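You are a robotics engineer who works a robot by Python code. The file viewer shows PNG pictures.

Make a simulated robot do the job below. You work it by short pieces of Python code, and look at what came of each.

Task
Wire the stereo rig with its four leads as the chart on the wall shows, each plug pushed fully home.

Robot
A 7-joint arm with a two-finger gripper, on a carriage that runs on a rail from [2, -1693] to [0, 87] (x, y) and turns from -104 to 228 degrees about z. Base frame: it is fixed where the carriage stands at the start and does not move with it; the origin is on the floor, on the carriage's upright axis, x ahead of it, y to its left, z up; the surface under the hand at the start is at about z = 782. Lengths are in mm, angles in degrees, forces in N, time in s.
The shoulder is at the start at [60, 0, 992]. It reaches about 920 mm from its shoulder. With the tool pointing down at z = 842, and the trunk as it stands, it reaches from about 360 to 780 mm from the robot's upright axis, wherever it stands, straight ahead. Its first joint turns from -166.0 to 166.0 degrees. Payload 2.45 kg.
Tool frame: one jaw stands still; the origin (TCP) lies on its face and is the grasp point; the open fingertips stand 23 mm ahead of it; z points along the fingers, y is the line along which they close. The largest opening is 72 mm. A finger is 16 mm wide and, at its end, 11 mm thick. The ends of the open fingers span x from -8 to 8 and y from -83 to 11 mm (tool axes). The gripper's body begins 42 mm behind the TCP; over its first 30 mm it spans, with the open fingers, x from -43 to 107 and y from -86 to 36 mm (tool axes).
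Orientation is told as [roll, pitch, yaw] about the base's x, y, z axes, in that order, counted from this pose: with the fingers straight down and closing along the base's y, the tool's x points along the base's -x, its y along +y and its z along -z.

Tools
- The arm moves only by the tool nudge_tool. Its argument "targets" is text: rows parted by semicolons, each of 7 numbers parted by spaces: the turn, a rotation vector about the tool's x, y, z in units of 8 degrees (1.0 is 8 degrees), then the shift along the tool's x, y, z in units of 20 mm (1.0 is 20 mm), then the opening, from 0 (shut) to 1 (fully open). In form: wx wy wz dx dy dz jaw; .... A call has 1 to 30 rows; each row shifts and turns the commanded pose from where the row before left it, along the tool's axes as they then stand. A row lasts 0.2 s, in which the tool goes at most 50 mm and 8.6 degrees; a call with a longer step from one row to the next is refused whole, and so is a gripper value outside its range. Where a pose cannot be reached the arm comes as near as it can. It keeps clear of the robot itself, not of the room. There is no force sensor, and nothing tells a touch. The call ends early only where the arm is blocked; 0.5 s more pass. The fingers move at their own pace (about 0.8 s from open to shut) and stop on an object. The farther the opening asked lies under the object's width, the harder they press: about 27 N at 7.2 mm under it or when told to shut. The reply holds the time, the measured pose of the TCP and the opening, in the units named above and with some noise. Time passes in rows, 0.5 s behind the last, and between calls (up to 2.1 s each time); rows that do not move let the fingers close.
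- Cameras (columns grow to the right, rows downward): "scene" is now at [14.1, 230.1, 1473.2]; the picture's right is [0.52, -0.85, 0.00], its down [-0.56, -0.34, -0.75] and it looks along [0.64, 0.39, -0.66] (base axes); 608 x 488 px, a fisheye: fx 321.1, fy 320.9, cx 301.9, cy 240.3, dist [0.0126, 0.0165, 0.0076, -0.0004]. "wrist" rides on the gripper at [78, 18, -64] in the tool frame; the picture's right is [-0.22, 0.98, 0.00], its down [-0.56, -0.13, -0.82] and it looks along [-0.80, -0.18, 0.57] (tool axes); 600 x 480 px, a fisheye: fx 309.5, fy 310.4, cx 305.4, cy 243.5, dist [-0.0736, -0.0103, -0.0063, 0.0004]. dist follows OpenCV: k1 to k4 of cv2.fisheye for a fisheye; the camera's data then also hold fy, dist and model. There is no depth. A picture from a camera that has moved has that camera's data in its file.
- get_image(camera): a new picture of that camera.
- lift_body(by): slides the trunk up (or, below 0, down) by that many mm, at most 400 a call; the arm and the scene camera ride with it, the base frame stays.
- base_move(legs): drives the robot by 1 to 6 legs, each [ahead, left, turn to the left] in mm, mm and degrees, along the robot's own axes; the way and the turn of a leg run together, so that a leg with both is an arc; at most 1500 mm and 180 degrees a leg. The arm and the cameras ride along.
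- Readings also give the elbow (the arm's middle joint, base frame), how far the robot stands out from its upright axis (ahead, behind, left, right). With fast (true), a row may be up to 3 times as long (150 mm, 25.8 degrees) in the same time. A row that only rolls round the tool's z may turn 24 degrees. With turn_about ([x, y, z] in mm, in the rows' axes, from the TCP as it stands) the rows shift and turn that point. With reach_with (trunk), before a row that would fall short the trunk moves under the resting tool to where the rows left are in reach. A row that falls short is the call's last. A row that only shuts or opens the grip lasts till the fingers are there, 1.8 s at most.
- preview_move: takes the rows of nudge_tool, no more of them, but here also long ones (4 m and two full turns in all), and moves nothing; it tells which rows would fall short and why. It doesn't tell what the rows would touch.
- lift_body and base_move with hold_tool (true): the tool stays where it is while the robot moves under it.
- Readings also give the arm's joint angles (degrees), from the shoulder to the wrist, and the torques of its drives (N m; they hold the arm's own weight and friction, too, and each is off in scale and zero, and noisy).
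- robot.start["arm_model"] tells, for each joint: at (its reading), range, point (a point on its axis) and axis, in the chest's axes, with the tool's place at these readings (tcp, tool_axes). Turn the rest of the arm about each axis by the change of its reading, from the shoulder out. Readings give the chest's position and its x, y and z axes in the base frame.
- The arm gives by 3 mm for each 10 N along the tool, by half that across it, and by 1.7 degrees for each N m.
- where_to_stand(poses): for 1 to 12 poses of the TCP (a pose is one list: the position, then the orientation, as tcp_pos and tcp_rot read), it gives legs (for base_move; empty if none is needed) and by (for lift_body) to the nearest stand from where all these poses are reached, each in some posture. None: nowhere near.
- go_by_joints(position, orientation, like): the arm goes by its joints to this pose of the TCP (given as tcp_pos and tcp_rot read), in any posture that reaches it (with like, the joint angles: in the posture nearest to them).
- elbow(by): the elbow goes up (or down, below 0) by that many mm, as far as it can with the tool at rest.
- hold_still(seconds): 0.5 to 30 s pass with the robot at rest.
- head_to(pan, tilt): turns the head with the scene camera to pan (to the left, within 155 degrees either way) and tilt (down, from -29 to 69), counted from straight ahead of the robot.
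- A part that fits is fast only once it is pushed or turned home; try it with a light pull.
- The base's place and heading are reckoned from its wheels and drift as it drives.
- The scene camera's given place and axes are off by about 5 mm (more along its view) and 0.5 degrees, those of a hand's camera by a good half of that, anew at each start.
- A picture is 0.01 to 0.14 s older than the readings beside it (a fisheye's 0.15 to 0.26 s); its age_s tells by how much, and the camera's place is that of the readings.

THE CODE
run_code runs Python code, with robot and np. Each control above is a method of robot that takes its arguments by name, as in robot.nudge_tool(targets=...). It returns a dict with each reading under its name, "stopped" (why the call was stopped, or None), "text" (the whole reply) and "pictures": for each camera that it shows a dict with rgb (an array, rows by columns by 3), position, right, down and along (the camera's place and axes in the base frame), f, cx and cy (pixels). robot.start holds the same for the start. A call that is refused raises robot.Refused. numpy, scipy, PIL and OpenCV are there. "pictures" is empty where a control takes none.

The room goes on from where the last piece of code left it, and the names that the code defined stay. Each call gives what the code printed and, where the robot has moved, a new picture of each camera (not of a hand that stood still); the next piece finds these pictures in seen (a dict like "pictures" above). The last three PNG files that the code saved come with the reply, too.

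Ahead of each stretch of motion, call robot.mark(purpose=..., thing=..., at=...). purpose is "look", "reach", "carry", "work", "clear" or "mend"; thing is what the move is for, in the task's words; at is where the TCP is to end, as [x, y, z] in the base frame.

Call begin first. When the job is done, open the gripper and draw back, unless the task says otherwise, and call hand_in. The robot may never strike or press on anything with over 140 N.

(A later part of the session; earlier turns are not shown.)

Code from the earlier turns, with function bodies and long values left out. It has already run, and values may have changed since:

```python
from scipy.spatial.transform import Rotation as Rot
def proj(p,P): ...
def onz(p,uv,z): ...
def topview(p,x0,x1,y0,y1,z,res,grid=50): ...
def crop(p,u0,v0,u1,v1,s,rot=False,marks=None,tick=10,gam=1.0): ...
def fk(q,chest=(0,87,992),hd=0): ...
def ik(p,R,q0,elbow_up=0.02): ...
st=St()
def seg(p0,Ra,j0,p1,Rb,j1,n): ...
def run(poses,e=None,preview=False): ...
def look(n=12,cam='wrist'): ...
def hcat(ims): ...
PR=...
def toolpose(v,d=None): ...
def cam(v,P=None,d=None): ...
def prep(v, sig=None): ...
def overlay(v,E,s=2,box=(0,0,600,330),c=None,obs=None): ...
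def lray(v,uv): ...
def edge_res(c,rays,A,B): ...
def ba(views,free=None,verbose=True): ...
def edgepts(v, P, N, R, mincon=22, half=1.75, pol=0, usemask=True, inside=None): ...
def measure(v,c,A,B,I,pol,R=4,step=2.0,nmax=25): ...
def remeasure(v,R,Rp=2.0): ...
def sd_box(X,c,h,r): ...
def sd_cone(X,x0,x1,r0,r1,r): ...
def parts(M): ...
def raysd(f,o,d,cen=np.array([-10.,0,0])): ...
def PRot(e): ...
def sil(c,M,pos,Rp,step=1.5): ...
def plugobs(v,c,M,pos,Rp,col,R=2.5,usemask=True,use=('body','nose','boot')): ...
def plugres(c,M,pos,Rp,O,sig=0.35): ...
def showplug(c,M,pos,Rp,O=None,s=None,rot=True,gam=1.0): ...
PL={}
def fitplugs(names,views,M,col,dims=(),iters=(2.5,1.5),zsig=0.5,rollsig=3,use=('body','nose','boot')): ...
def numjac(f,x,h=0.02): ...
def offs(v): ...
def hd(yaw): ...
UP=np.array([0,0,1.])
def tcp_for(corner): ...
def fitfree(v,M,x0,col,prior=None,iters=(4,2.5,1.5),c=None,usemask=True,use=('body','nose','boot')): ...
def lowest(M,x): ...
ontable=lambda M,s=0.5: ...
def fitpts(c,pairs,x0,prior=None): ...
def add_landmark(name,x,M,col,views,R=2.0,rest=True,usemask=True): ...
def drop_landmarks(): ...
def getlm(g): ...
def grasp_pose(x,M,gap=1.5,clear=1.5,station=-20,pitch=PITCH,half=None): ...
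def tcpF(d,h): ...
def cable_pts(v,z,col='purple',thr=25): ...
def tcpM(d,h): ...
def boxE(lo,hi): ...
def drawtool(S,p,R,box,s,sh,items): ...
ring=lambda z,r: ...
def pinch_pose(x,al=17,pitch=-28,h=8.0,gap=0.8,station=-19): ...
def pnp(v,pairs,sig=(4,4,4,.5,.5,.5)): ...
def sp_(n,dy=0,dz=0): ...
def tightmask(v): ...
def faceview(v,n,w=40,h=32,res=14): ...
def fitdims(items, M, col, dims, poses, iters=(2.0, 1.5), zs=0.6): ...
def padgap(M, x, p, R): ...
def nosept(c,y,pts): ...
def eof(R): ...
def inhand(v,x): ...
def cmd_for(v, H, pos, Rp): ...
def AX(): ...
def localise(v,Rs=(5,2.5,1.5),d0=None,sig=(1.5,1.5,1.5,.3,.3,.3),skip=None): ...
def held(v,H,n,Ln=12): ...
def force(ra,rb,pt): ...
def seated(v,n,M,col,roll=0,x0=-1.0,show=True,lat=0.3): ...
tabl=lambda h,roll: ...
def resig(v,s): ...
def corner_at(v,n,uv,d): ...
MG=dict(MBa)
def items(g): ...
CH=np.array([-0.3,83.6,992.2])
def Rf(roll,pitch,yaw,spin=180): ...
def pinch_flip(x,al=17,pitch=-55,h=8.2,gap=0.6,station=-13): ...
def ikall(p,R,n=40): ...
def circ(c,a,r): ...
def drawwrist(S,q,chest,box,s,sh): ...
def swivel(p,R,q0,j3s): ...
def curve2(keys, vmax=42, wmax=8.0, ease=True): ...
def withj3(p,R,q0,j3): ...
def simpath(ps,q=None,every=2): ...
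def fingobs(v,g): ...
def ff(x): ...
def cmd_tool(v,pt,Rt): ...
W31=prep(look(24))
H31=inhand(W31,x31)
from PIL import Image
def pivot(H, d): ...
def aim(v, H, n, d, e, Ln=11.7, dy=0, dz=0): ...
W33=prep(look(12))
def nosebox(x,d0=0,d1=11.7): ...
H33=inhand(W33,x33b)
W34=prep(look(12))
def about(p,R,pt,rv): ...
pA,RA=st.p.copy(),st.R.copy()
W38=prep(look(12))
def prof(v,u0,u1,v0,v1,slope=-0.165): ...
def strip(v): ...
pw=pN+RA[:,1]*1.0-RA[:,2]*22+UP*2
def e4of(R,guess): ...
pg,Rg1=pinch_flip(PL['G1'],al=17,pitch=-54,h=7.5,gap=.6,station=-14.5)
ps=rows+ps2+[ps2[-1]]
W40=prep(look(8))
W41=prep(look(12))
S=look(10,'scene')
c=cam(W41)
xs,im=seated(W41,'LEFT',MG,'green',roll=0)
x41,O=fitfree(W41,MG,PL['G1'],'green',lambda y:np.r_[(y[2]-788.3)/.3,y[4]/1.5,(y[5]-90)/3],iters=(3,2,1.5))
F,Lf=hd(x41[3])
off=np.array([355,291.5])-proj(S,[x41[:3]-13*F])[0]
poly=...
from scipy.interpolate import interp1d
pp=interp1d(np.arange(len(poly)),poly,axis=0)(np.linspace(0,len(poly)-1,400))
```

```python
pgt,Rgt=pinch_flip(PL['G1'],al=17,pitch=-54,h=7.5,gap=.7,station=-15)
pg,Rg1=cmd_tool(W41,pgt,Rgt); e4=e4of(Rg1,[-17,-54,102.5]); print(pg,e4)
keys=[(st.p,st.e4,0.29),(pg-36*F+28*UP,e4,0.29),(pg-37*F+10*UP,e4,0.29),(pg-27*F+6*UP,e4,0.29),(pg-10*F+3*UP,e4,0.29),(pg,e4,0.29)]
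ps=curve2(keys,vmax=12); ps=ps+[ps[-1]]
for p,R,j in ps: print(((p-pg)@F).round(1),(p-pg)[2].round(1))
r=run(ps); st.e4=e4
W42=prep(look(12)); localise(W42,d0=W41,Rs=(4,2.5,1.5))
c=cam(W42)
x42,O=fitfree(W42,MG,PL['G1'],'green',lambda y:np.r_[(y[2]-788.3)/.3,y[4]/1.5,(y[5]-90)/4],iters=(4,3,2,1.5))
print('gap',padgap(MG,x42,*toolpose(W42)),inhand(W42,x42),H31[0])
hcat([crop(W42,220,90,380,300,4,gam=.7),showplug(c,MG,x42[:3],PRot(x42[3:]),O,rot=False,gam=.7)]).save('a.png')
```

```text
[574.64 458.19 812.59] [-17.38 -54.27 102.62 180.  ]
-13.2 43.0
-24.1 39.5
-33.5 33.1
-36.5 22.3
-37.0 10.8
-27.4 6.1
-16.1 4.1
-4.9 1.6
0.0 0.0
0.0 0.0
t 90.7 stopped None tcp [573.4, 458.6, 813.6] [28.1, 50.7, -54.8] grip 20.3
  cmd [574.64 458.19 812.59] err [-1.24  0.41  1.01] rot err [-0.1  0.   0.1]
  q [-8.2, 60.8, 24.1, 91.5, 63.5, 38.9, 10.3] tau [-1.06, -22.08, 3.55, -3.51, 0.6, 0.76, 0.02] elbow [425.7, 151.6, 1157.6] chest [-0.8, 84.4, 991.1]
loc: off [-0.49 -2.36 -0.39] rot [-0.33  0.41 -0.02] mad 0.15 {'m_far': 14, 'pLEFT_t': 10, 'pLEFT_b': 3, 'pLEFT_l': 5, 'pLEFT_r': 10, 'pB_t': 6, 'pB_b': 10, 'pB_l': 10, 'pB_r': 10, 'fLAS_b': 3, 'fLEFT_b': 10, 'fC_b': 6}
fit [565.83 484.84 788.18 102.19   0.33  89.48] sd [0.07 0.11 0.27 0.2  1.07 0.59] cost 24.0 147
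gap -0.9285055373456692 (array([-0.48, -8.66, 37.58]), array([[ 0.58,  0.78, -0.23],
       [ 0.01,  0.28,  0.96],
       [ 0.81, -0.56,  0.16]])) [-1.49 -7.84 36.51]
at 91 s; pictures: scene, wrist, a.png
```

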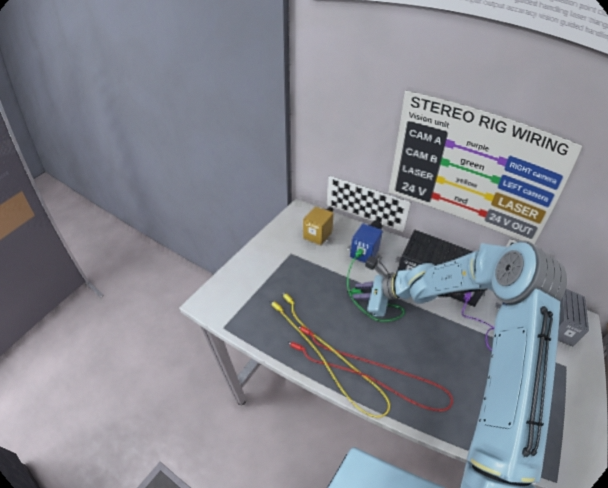

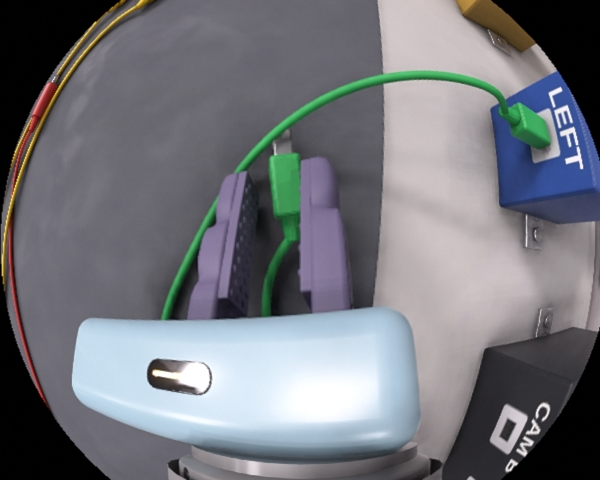

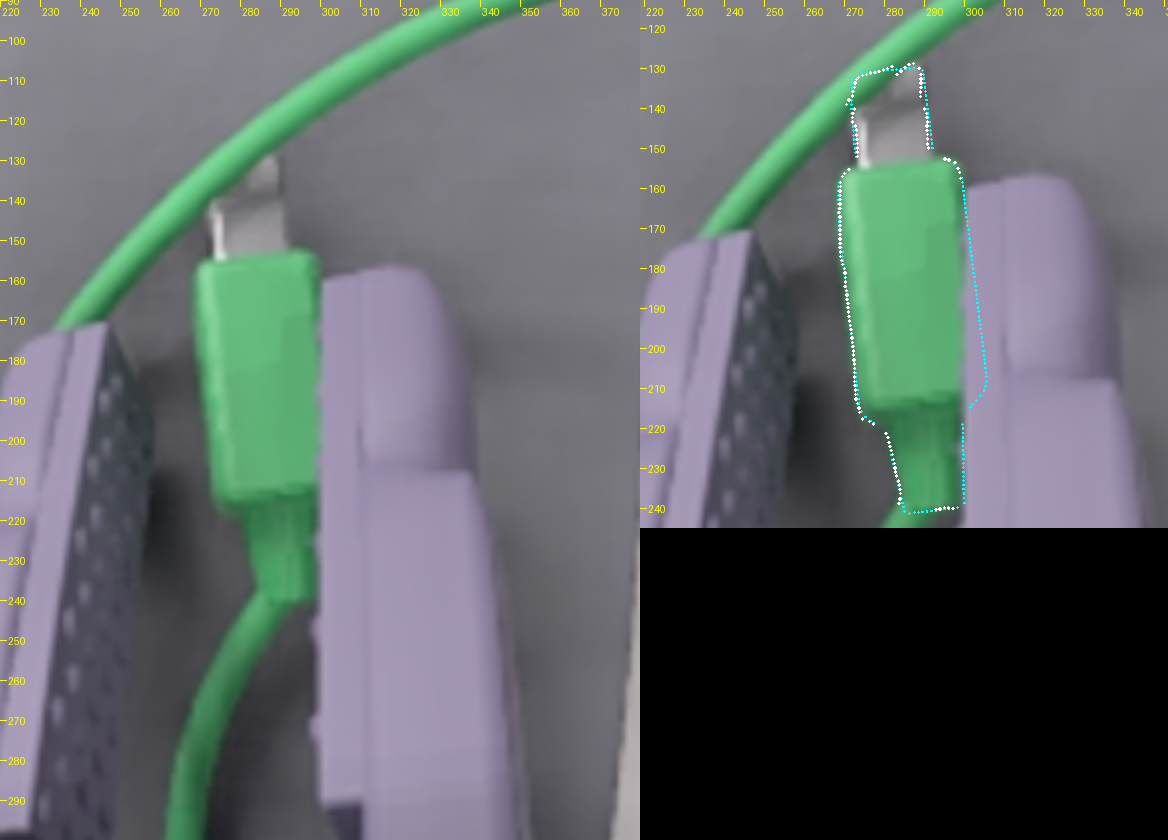

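```python
r=run([(st.p+0.6*F-0.2*UP+0.3*Lf,st.R,0.0),(st.p+0.6*F-0.2*UP+0.3*Lf,st.R,0.0)])
W43=prep(look(12)); localise(W43,d0=W42,Rs=(4,2.5,1.5))
c=cam(W43)
x43,O=fitfree(W43,MG,x42,'green',lambda y:np.r_[(y[2]-788.3)/.3,y[4]/1.5,(y[5]-90)/4],iters=(3,2,1.5))
H43=inhand(W43,x43); print(H43)
hcat([crop(W31,240,110,340,260,5,gam=.7),crop(W43,240,110,340,260,5,gam=.7),showplug(c,MG,x43[:3],PRot(x43[3:]),O,rot=False,gam=.7)]).save('a.png')
gB=sp_('B')-Rf(85,-54,0)@H33[0]; print(gB)
keys=[(st.p,st.e4,0),(st.p-22*F+14*UP,[-14,-54,100,180],0),(np.array([592,385,862.]),[30,-54,55,180],0),(gB+[-35,0,12],[81,-54,0,180],0)]
ps=curve2(keys); print(len(ps)); q=simpath(ps,every=2)
print(run(ps,preview=True))
```

```text
t 91.7 stopped None tcp [572.9, 458.2, 814.6] [28.2, 50.6, -54.7] grip 12.3
  cmd [574.22 458.71 812.39] err [-1.32 -0.51  2.21] rot err [-0.14 -0.11  0.13]
  q [-8.1, 60.7, 24.1, 91.6, 63.4, 39.0, 10.4] tau [-0.87, -20.02, 2.49, -3.23, 0.38, 0.25, 0.0] elbow [425.0, 154.1, 1160.5] chest [-1.0, 84.2, 991.1]
loc: off [-0.58 -2.04  1.35] rot [-0.2   0.39 -0.04] mad 0.16 {'m_far': 15, 'pLEFT_t': 10, 'pLEFT_b': 2, 'pLEFT_l': 6, 'pLEFT_r': 10, 'pB_t': 7, 'pB_b': 10, 'pB_l': 10, 'pB_r': 10, 'fLAS_b': 3, 'fLEFT_b': 10, 'fC_b': 5}
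fit [566.98 485.38 788.3  103.33   0.38  86.99] sd [0.1  0.19 0.29 0.24 1.28 1.18] cost 19.5 89
(array([-2.41, -7.65, 38.11]), array([[ 0.58,  0.79, -0.19],
       [-0.01,  0.24,  0.97],
       [ 0.81, -0.56,  0.15]]))
[665.92 332.19 822.41]
19
0 [578. 440. 825.] [-7. 59. 22. 93. 62. 41. 14.] 0.0 elbow [ 420.  145. 1173.] a6z 0.09
2 [584. 416. 842.] [-8. 55. 18. 95. 64. 43. 28.] 0.0 elbow [ 407.  142. 1197.] a6z 0.08
4 [587. 403. 853.] [-8. 52. 16. 98. 69. 43. 40.] 0.0 elbow [ 399.  140. 1211.] a6z 0.06
6 [589. 395. 860.] [ -7.  51.  16. 100.  77.  43.  48.] 0.0 elbow [ 395.  135. 1218.] a6z 0.02
8 [592. 385. 862.] [ -5.  51.  16. 104.  88.  44.  51.] 0.0 elbow [ 395.  127. 1220.] a6z -0.05
10 [597. 373. 861.] [ -4.  51.  17. 107.  99.  48.  52.] 0.0 elbow [ 398.  118. 1217.] a6z -0.15
12 [605. 362. 858.] [ -3.  53.  17. 110. 111.  54.  51.] 0.0 elbow [ 403.  112. 1210.] a6z -0.28
14 [613. 350. 852.] [ -2.  55.  18. 112. 122.  63.  48.] 0.0 elbow [ 412.  108. 1196.] a6z -0.41
16 [623. 340. 843.] [ -2.  58.  20. 114. 130.  75.  45.] 0.0 elbow [ 424.  108. 1174.] a6z -0.53
18 [631. 332. 834.] [ -2.  62.  22. 113. 134.  85.  43.] 0.0 elbow [ 434.  110. 1152.] a6z -0.6
every row is in reach
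at 92 s; pictures: scene, wrist, a.png
```

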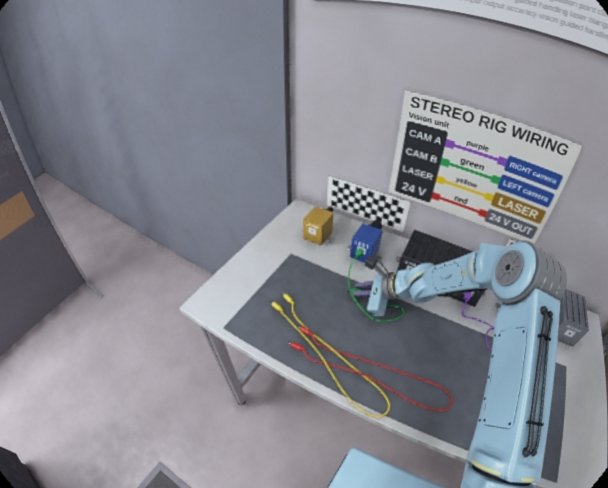

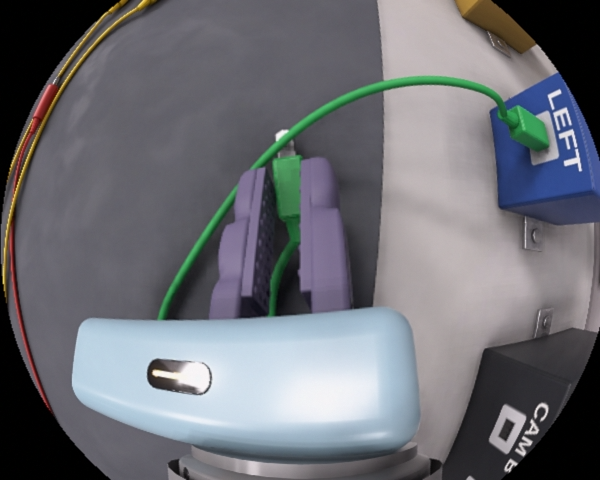

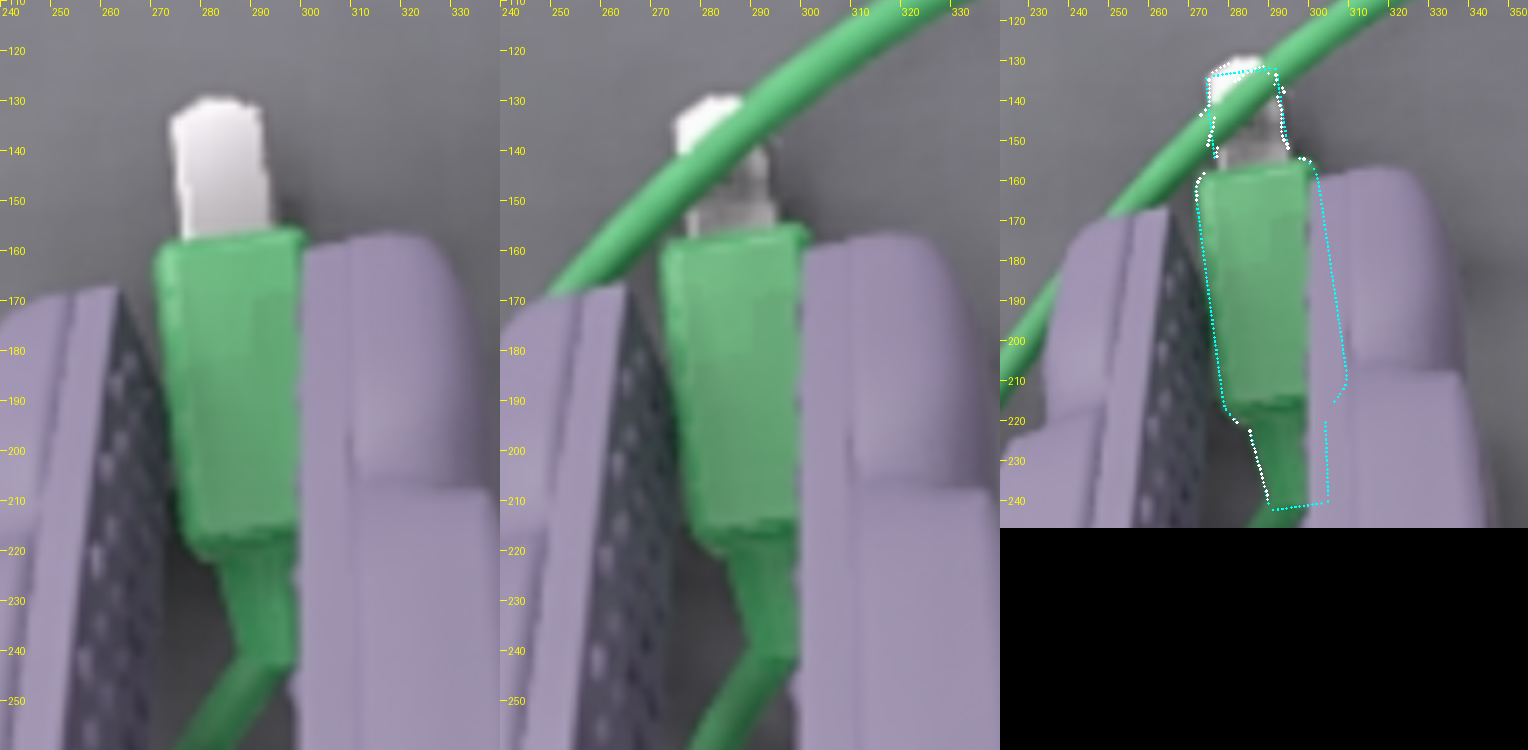

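```python
keys=[(st.p,st.e4,0),(st.p-34*F+13*UP,[-14,-54,100,180],0),(np.array([594,380,860.]),[30,-54,55,180],0),(gB+[-35,0,12],[81,-54,0,180],0)]
ps=curve2(keys)
robot.mark(purpose='carry',thing='green plug to CAM B',at=[float(a) for a in gB])
r=run(ps+[ps[-1]]); st.e4=np.array([81,-54,0,180.])
W44=prep(look(12)); localise(W44,Rs=(8,5,2.5,1.5))
Image.fromarray(W44['rgb'].astype(np.uint8)).resize((1200,960),Image.LANCZOS).save('w.png')
hcat([crop(W33,255,120,335,250,7,gam=.6),crop(W44,255,120,335,250,7,gam=.6)]).save('a.png')
```

```text
t 96.4 stopped None tcp [628.8, 332.8, 833.7] [-84.4, 7.3, 126.4] grip 12.2
  cmd [630.92 332.19 834.41] err [-2.12  0.61 -0.71] rot err [-0.19  0.21  0.03]
  q [-1.3, 61.9, 22.3, 113.8, 134.2, 84.8, 42.1] tau [-1.37, -20.37, 3.13, -1.81, -0.33, 0.72, -0.16] elbow [433.4, 109.4, 1151.0] chest [-0.8, 84.4, 991.1]
loc: off [-1.15 -2.34 -1.14] rot [-0.24  0.34  0.33] mad 0.14 {'m_far': 27, 'pB_t': 10, 'pB_b': 10, 'pB_l': 10, 'pB_r': 10, 'pL_t': 8, 'pL_b': 6, 'pL_l': 10, 'fLEFT_b': 9, 'fC_b': 7}
at 96 s; pictures: scene, wrist, w.png, a.png
```

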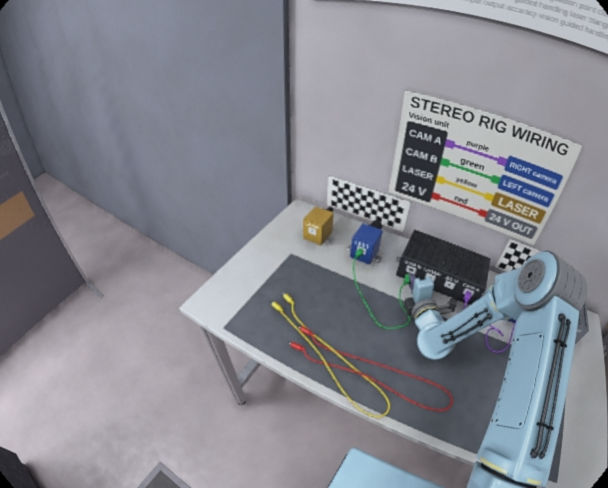

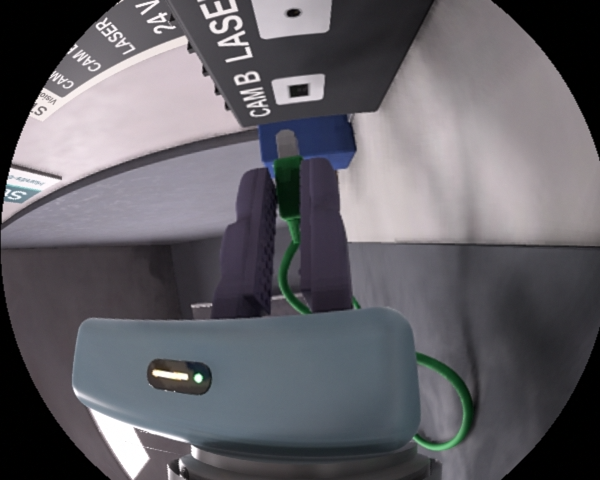

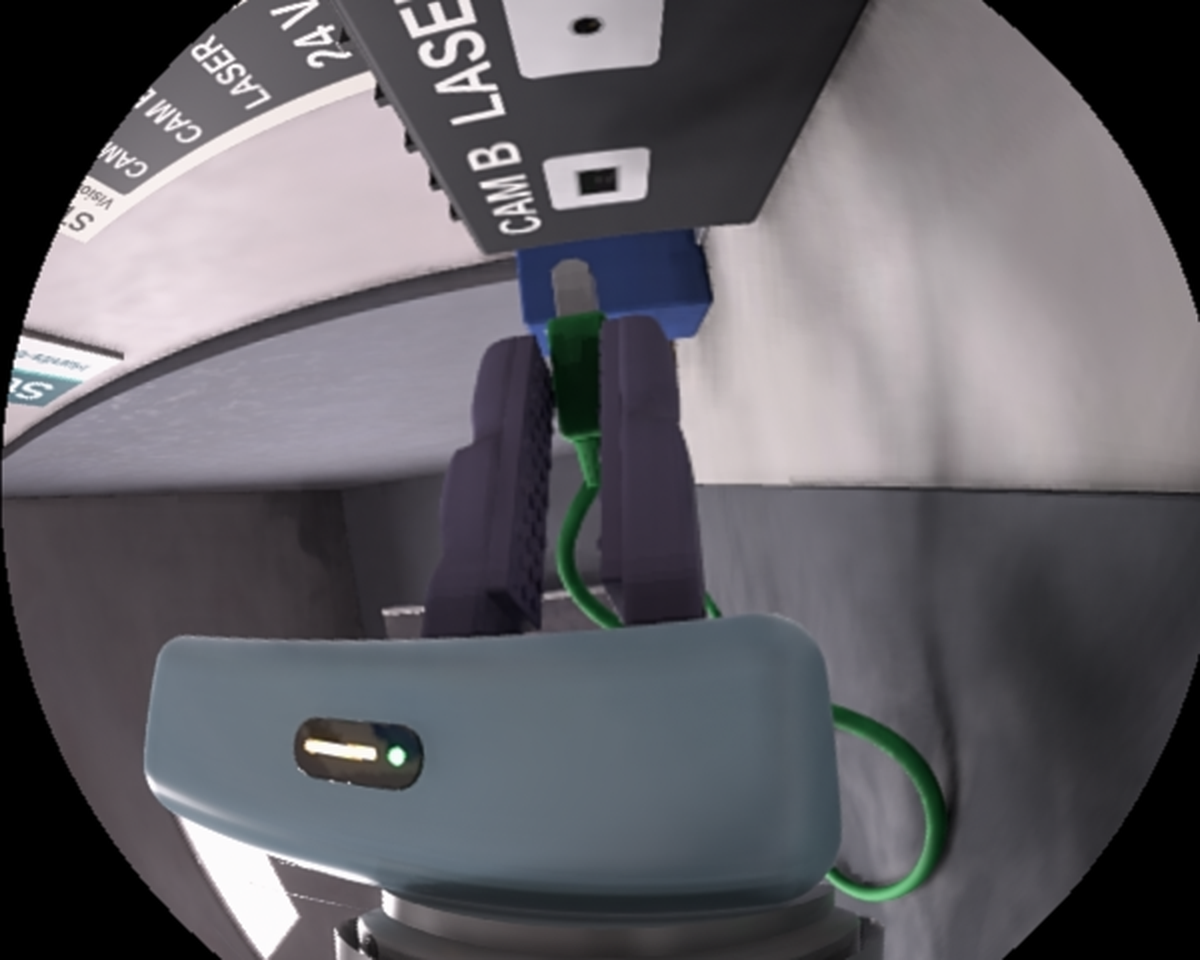

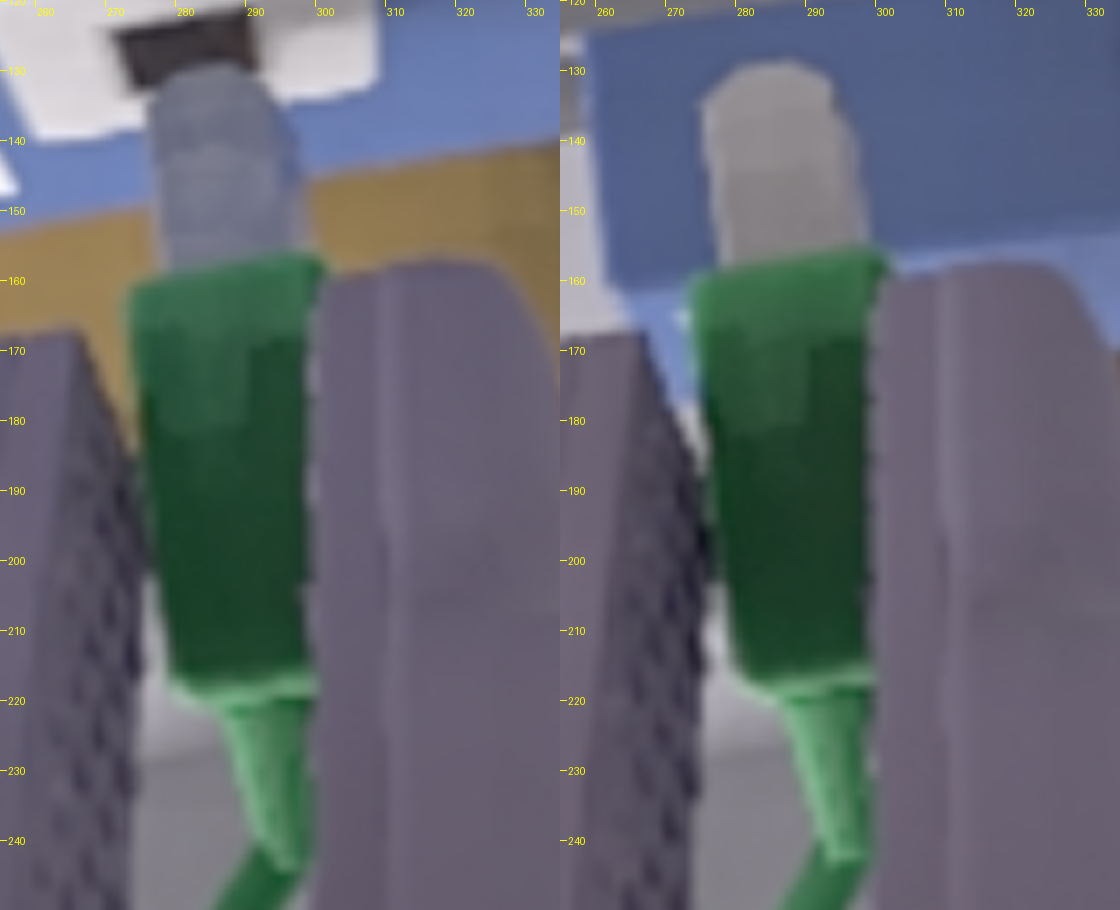

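```python
Hb=(H33[0]+H33[1]@np.array([0.4,0,0])+0.6*np.array([-0.81,0,0.59]),H33[1])
p_,R_=toolpose(W44); xp=np.r_[p_+R_@Hb[0],Rot.from_matrix(R_@Hb[1]).as_euler('ZYX',degrees=True)]
x44,O=fitfree(W44,MG,xp,'green',lambda y: np.r_[(y[:3]-xp[:3])/np.array([.5,.3,.4]),(y[3]-xp[3])/1.5,(y[5]-xp[5])/0.5],iters=(2,1.5),use=('body','boot')); print(x44-xp)
H44=inhand(W44,x44)
eG=[PR['psi']-0.3,1.6,182.0]
p1,R1=aim(W44,H44,'B',-5,eG); print(p1,e4of(R1,[84,-54,0]),Rot.from_matrix(R1@RA.T).as_rotvec(degrees=True))
pS,RS=aim(W44,H44,'B',11,eG)
for pp,RR in ((p1,R1),(pS,RS)):
    q_,_=ik(pp,RR,np.array(st.last['joint angles'])); k=fk(q_,CH); print(q_,'wrist',k[2][5],'a6',k[3][5],'cam',pp+RR@[85,20,-70])
```

```text
fit [658.67 355.23 835.52  -0.16   0.45 178.47] sd [0.21 0.29 0.14 1.4  0.33 0.49] cost 2.3 41
[ 0.02  0.04 -0.02 -0.13  0.13  0.03]
[650.05 333.67 825.1 ] [ 84.43 -42.38 -11.62 180.  ] [ 0.09  0.22 -0.07]
[ -0.5   64.81  23.09 108.93 132.99  82.9   46.46] wrist [503.25 227.55 838.08] a6 [ 0.76 -0.27 -0.59] cam [643.09 222.36 815.78]
[ -0.34  65.37  23.06 105.82 133.33  79.84  48.71] wrist [519.25 227.48 838.17] a6 [ 0.78 -0.29 -0.56] cam [659.09 222.29 815.87]
at 96 s; pictures: none, as the robot has not moved
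```

```python
ps=seg(st.p,st.R,0,p1,R1,0,3); r=run(ps+[ps[-1]]); rfree=r
W45=prep(look(12)); localise(W45,d0=W44,Rs=(4,2.5,1.5))
xp=held(W45,H44,'B',11.7)
x45,O=fitfree(W45,MG,xp,'green',lambda y: np.r_[(y[:3]-xp[:3])/np.array([.3,.3,.4]),(y[3]-xp[3])/1.0,(y[5]-xp[5])/1],iters=(2,1.5),use=('body','boot'))
c=cam(W45); slot=np.array([sp_('B',a,b) for a in (-6.5,6.5) for b in (-4.65,4.65)])
hcat([crop(W33,250,90,340,190,8,gam=.7),crop(W45,250,90,340,190,8,gam=.7,marks=np.r_[proj(c,nosebox(xp)),proj(c,slot)])]).save('a.png')
faceview(W45,'B').save('b.png')
```

```text
t 97.4 stopped None tcp [649.6, 334.4, 824.2] [-85.6, 3.8, 126.1] grip 12.2
  cmd [650.05 333.67 825.1 ] err [-0.45  0.73 -0.9 ] rot err [-0.21  0.2  -0.05]
  q [-0.5, 64.6, 23.2, 109.3, 133.3, 82.7, 46.2] tau [-0.84, -20.51, 3.31, -2.48, -0.43, 0.83, -0.22] elbow [442.0, 102.1, 1131.6] chest [-0.7, 84.3, 991.1]
loc: off [-1.8  -0.9  -0.75] rot [-0.25  0.69 -0.13] mad 0.11 {'m_far': 12, 'm_l': 9, 'pB_t': 10, 'pB_b': 8, 'pB_l': 6, 'pB_r': 10, 'pL_t': 10, 'pL_b': 10, 'pL_l': 10, 'pL_r': 10, 'fLAS_b': 2, 'fLEFT_b': 7, 'fC_b': 7}
pred [ 677.47  357.68  827.41   -0.68    1.95 -178.01] tip-sock [-5.36  1.03  0.26]
fit [ 677.53  357.7   827.6    -0.68    1.43 -178.12] sd [0.17 0.29 0.17 0.95 0.37 0.96] cost 3.1 41
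at 97 s; pictures: scene, wrist, a.png, b.png
```

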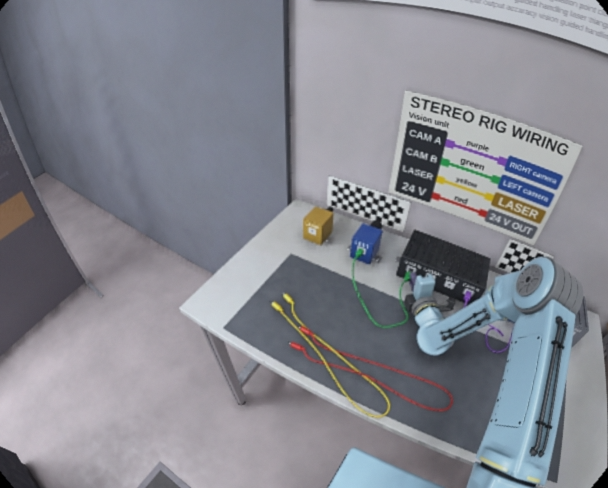

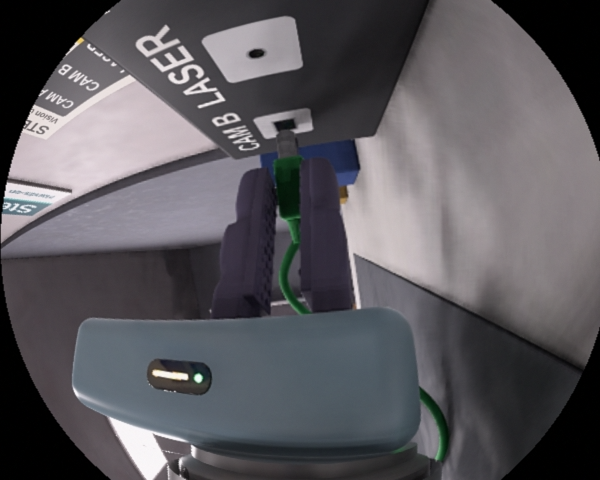

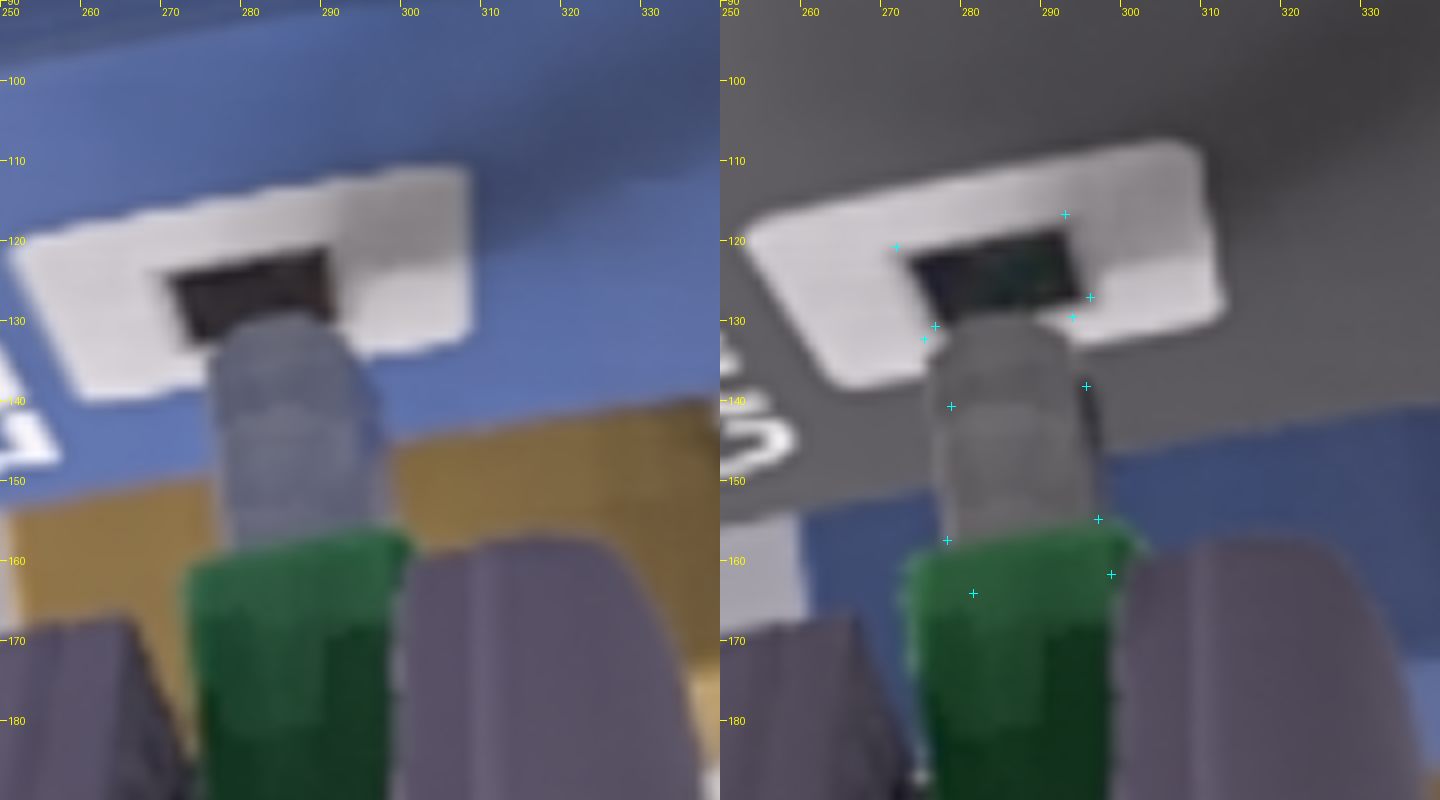

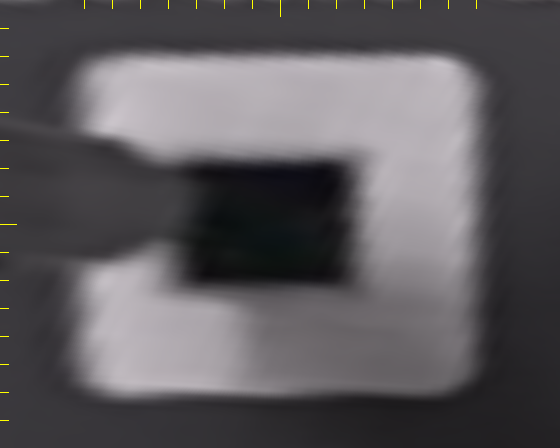

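```python
p2=st.p+8.3*AX()+np.array([0,-0.65,-0.45]); R2=st.R.copy()
robot.mark(purpose='work',thing='green plug into CAM B',at=[float(a) for a in p2+9*AX()])
r=run([(p2-6*AX(),R2,0),(p2-3*AX(),R2,0),(p2,R2,0),(p2,R2,0)])
W46=prep(look(12)); localise(W46,d0=W45,Rs=(3,2,1.5))
H45=inhand(W45,x45); xp=held(W46,H45,'B',11.7); force(rfree,r,sp_('B'))
c=cam(W46)
hcat([crop(W34,250,90,340,190,8,gam=.7),crop(W46,250,90,340,190,8,gam=.7,marks=np.r_[proj(c,nosebox(xp)),proj(c,slot)])]).save('a.png')
```

```text
t 98.4 stopped None tcp [656.4, 334.1, 825.7] [-85.8, 3.9, 126.4] grip 12.2
  cmd [658.35 333.03 824.65] err [-1.95  1.07  1.05] rot err [-0.17 -0.02  0.26]
  q [-0.3, 64.8, 23.1, 107.9, 133.1, 81.3, 47.4] tau [0.41, -20.82, 2.95, -3.11, 0.35, 0.97, -0.08] elbow [442.0, 103.1, 1129.1] chest [-0.9, 84.4, 991.1]
loc: off [-3.02 -1.26 -0.4 ] rot [-0.32  0.58  0.25] mad 0.11 {'m_far': 14, 'm_l': 6, 'pB_t': 10, 'pB_b': 6, 'pB_l': 5, 'pB_r': 10, 'pL_t': 10, 'pL_b': 10, 'pL_l': 10, 'pL_r': 10, 'fLAS_b': 2, 'fLEFT_b': 6, 'fC_b': 7}
pred [ 684.43  356.9   827.52   -0.3     1.32 -178.2 ] tip-sock [1.61 0.33 0.5 ]
force by the arm [ 3.19 -0.8  -1.03] sd [1.04 0.73 0.62] res [-0.26 -0.88  1.72  1.01  1.81 -0.27  2.52]
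at 98 s; pictures: scene, wrist, a.png
```

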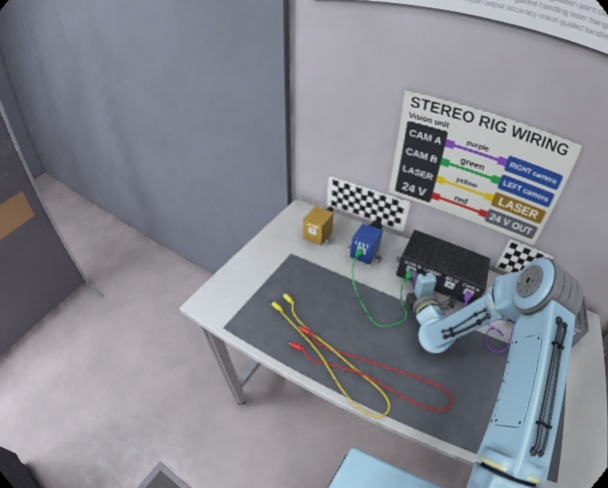

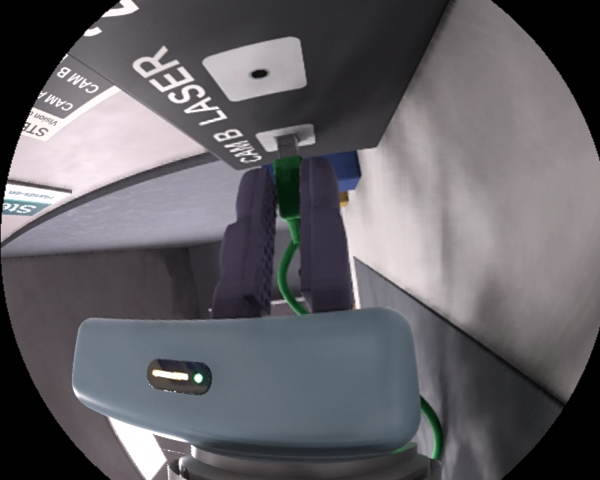

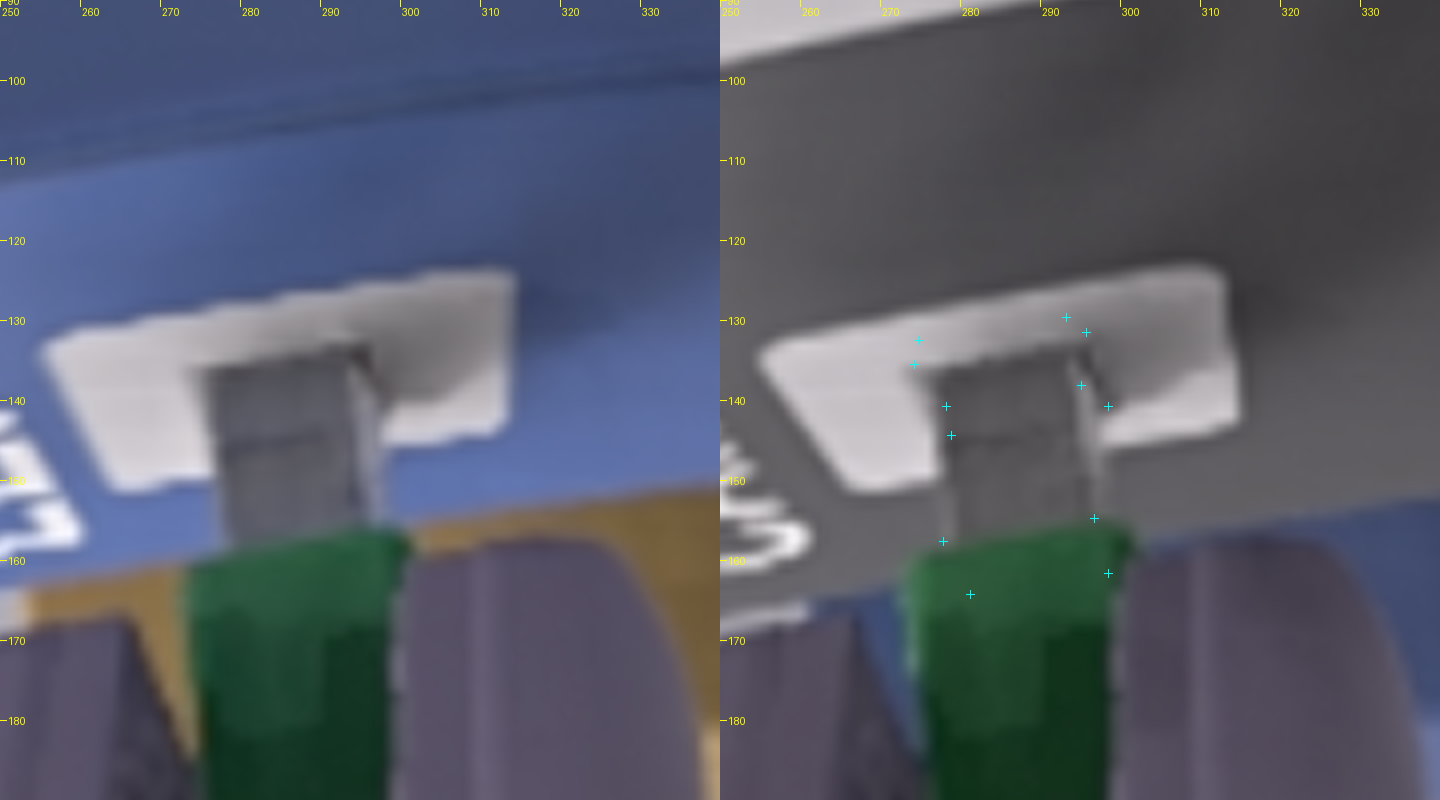

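```python
p3=p2+17.0*AX()
r=run([(p2+(p3-p2)*t,R2,0) for t in (.25,.5,.7,.87,1,1)]); rpush=r
W47=prep(look(12)); localise(W47,d0=W46,Rs=(12,8,5,3,2,1.5),sig=(4,1.5,1.5,.5,.5,.5))
force(rfree,r,sp_('B')); print(toolpose(W47)[0],strip(W47))
hcat([crop(W38,250,135,330,185,10,gam=.6),crop(W47,250,135,330,185,10,gam=.6)]).save('a.png')
```

```text
t 99.7 stopped None tcp [666.5, 333.5, 824.2] [-85.8, 4.0, 127.2] grip 12.2
  cmd [675.35 333.06 824.65] err [-8.85  0.44 -0.45] rot err [-0.25 -0.08  1.06]
  q [0.1, 65.4, 23.1, 105.5, 132.3, 78.7, 49.5] tau [6.0, -23.29, 1.64, -7.66, 2.03, 2.05, -0.11] elbow [442.7, 99.1, 1127.4] chest [-0.5, 84.2, 991.9]
loc: off [-4.76 -8.27 -1.13] rot [-0.84  3.35  1.36] mad 0.41 {'m_far': 19, 'm_l': 6, 'pL_t': 3, 'pL_b': 2, 'pL_r': 2, 'p24_t': 2, 'fLEFT_b': 5, 'fC_b': 4}
force by the arm [14.73 -2.99 -0.09] sd [1.04 0.75 0.63] res [ 1.84 -0.79  3.6   1.25  2.23 -1.25  1.07]
[670.59 324.78 823.52] (np.float64(152.38), np.float64(158.27), np.float64(5.89))
at 100 s; pictures: scene, wrist, a.png
```

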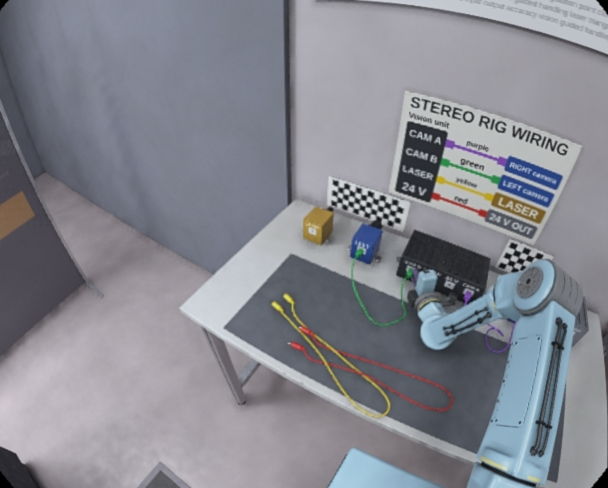

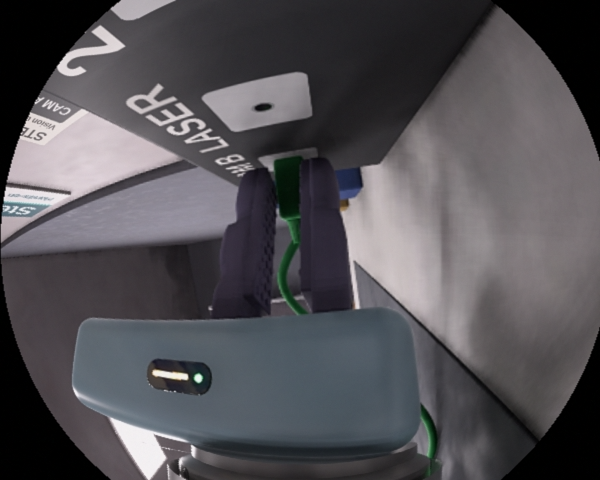

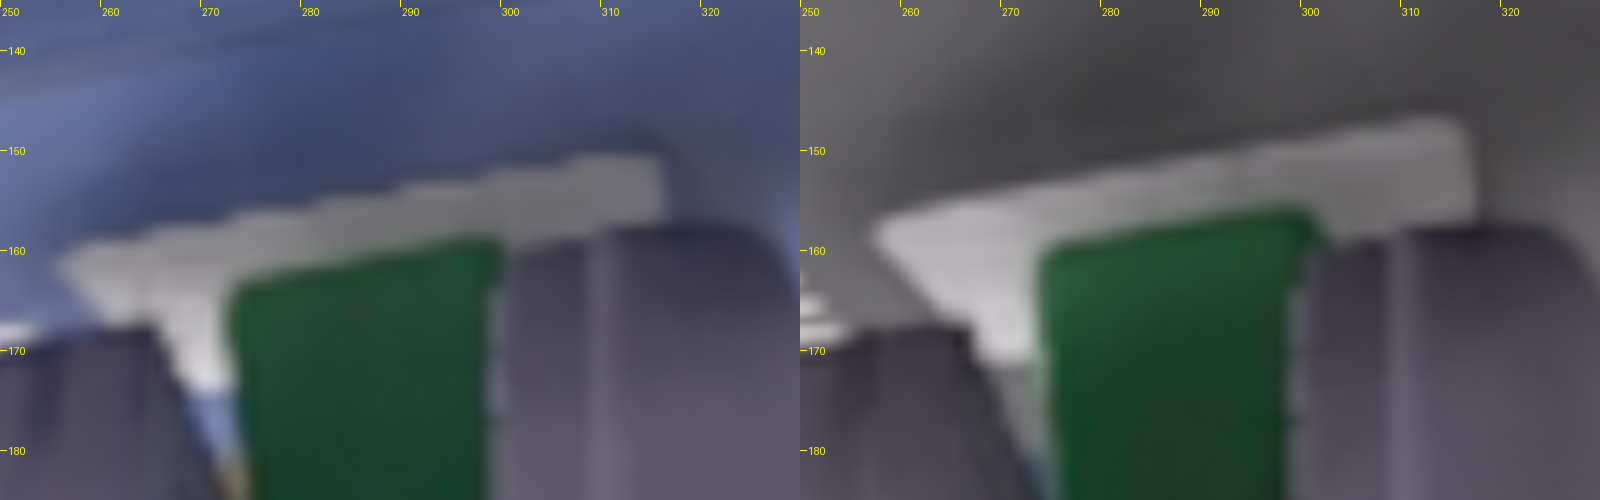

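```python
pN=p2+9.0*AX()
robot.mark(purpose='work',thing='light pull on green plug in CAM B',at=[float(a) for a in pN-4*AX()])
r=run([(pN+1*AX(),R2,0),(pN-4.2*AX(),R2,0),(pN-4.2*AX(),R2,0)])
W48=prep(look(12))
force(rfree,r,sp_('B')); print(strip(W48))
hcat([crop(W47,250,135,330,185,10,gam=.6),crop(W48,250,135,330,185,10,gam=.6)]).save('a.png')
S=look(10,'scene'); topview(S,250,720,50,750,783,1.6).save('s.png')
```

```text
t 100.5 stopped None tcp [666.9, 333.7, 824.3] [-85.6, 3.9, 125.9] grip 12.2
  cmd [663.15 333.04 824.65] err [ 3.75  0.66 -0.35] rot err [-0.29  0.14 -0.25]
  q [-0.3, 65.1, 23.2, 106.2, 133.8, 79.7, 48.4] tau [-0.85, -20.64, 2.88, -0.01, -0.53, 0.7, -0.24] elbow [442.7, 103.5, 1126.6] chest [1.8, 84.9, 991.1]
force by the arm [-7.22 -3.77  0.99] sd [1.05 0.74 0.63] res [-0.86 -1.39  0.18  0.69  1.36 -0.53 -0.34]
(np.float64(151.42), np.float64(158.17), np.float64(6.75))
at 101 s; pictures: scene, wrist, a.png, s.png
```

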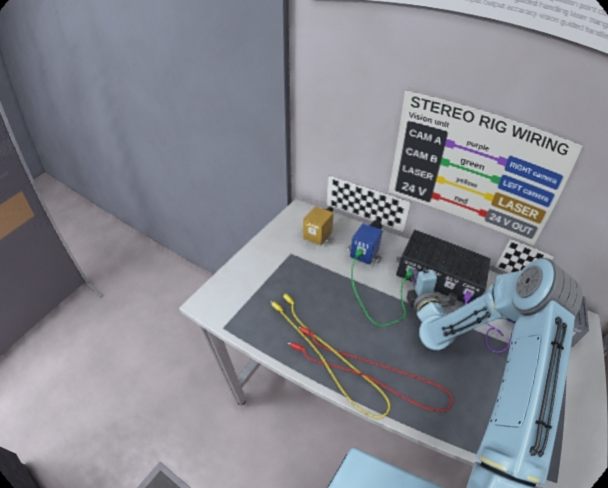

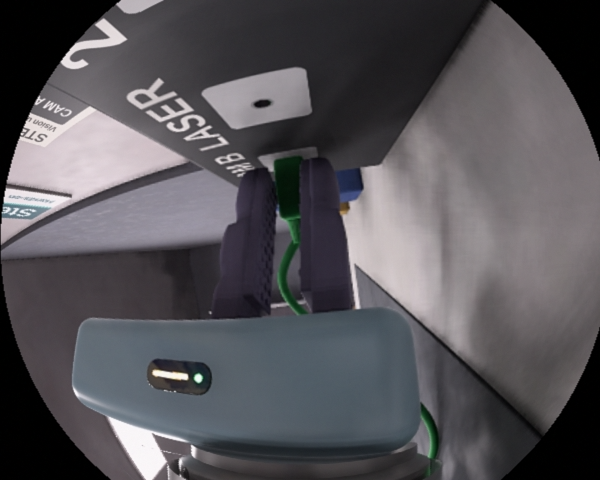

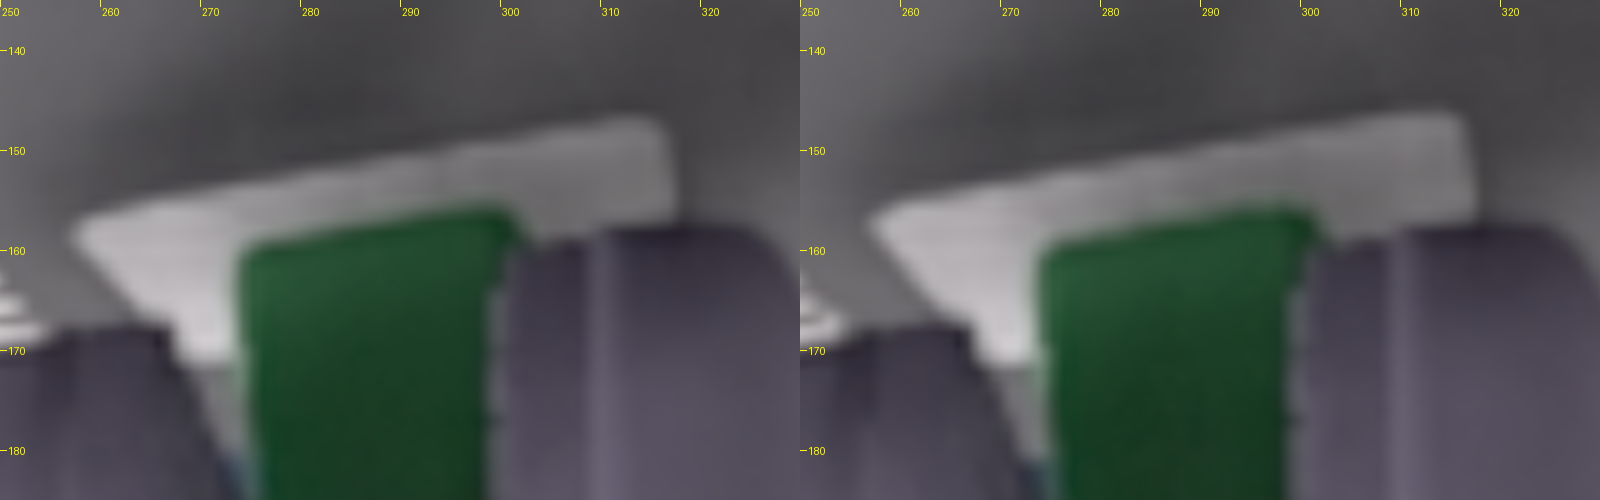

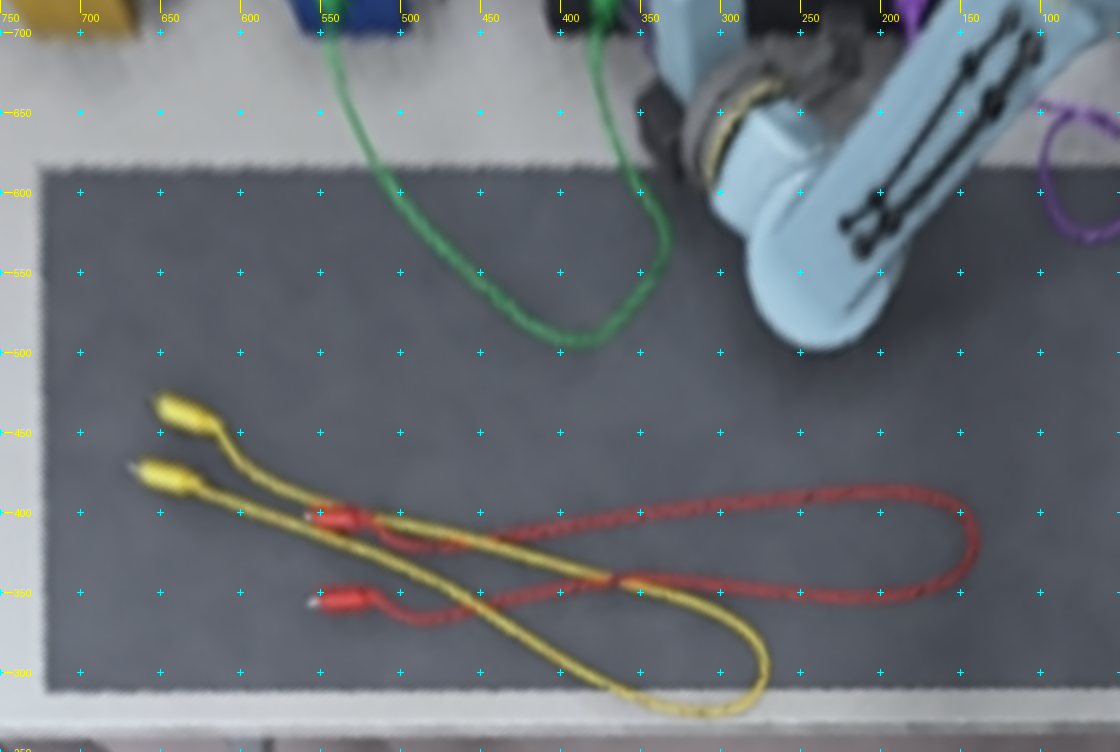

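```python
ims=[]
for nm in ('W28','W29','W30','W41','W42'):
    v=globals()[nm]; c=cam(v); U=proj(c,np.array([[460,620,787],[420,635,787],[395,530,787],[345,535,787.]])); print(nm,v['cmd_p'].round(),U.round().tolist())
hcat([crop(W41,110,0,200,50,9,gam=.8),crop(W41,20,80,100,170,6,gam=.8)]).save('a.png')
hcat([Image.fromarray(globals()[nm]['rgb'].astype(np.uint8)) for nm in ('W28','W29')]).save('b.png')
```

```text
W28 [563. 459. 831.] [[408.0, 217.0], [438.0, 219.0], [512.0, 181.0], [542.0, 185.0]]
W29 [536. 446. 843.] [[220.0, -4.0], [181.0, -8.0], [106.0, 89.0], [66.0, 94.0]]
W30 [535. 450. 816.] [[215.0, -19.0], [173.0, -20.0], [88.0, 82.0], [50.0, 91.0]]
W41 [574. 451. 857.] [[175.0, 14.0], [142.0, 12.0], [76.0, 111.0], [46.0, 115.0]]
W42 [575. 458. 813.] [[163.0, -10.0], [130.0, -7.0], [49.0, 99.0], [23.0, 108.0]]
at 101 s; pictures: a.png, b.png
```

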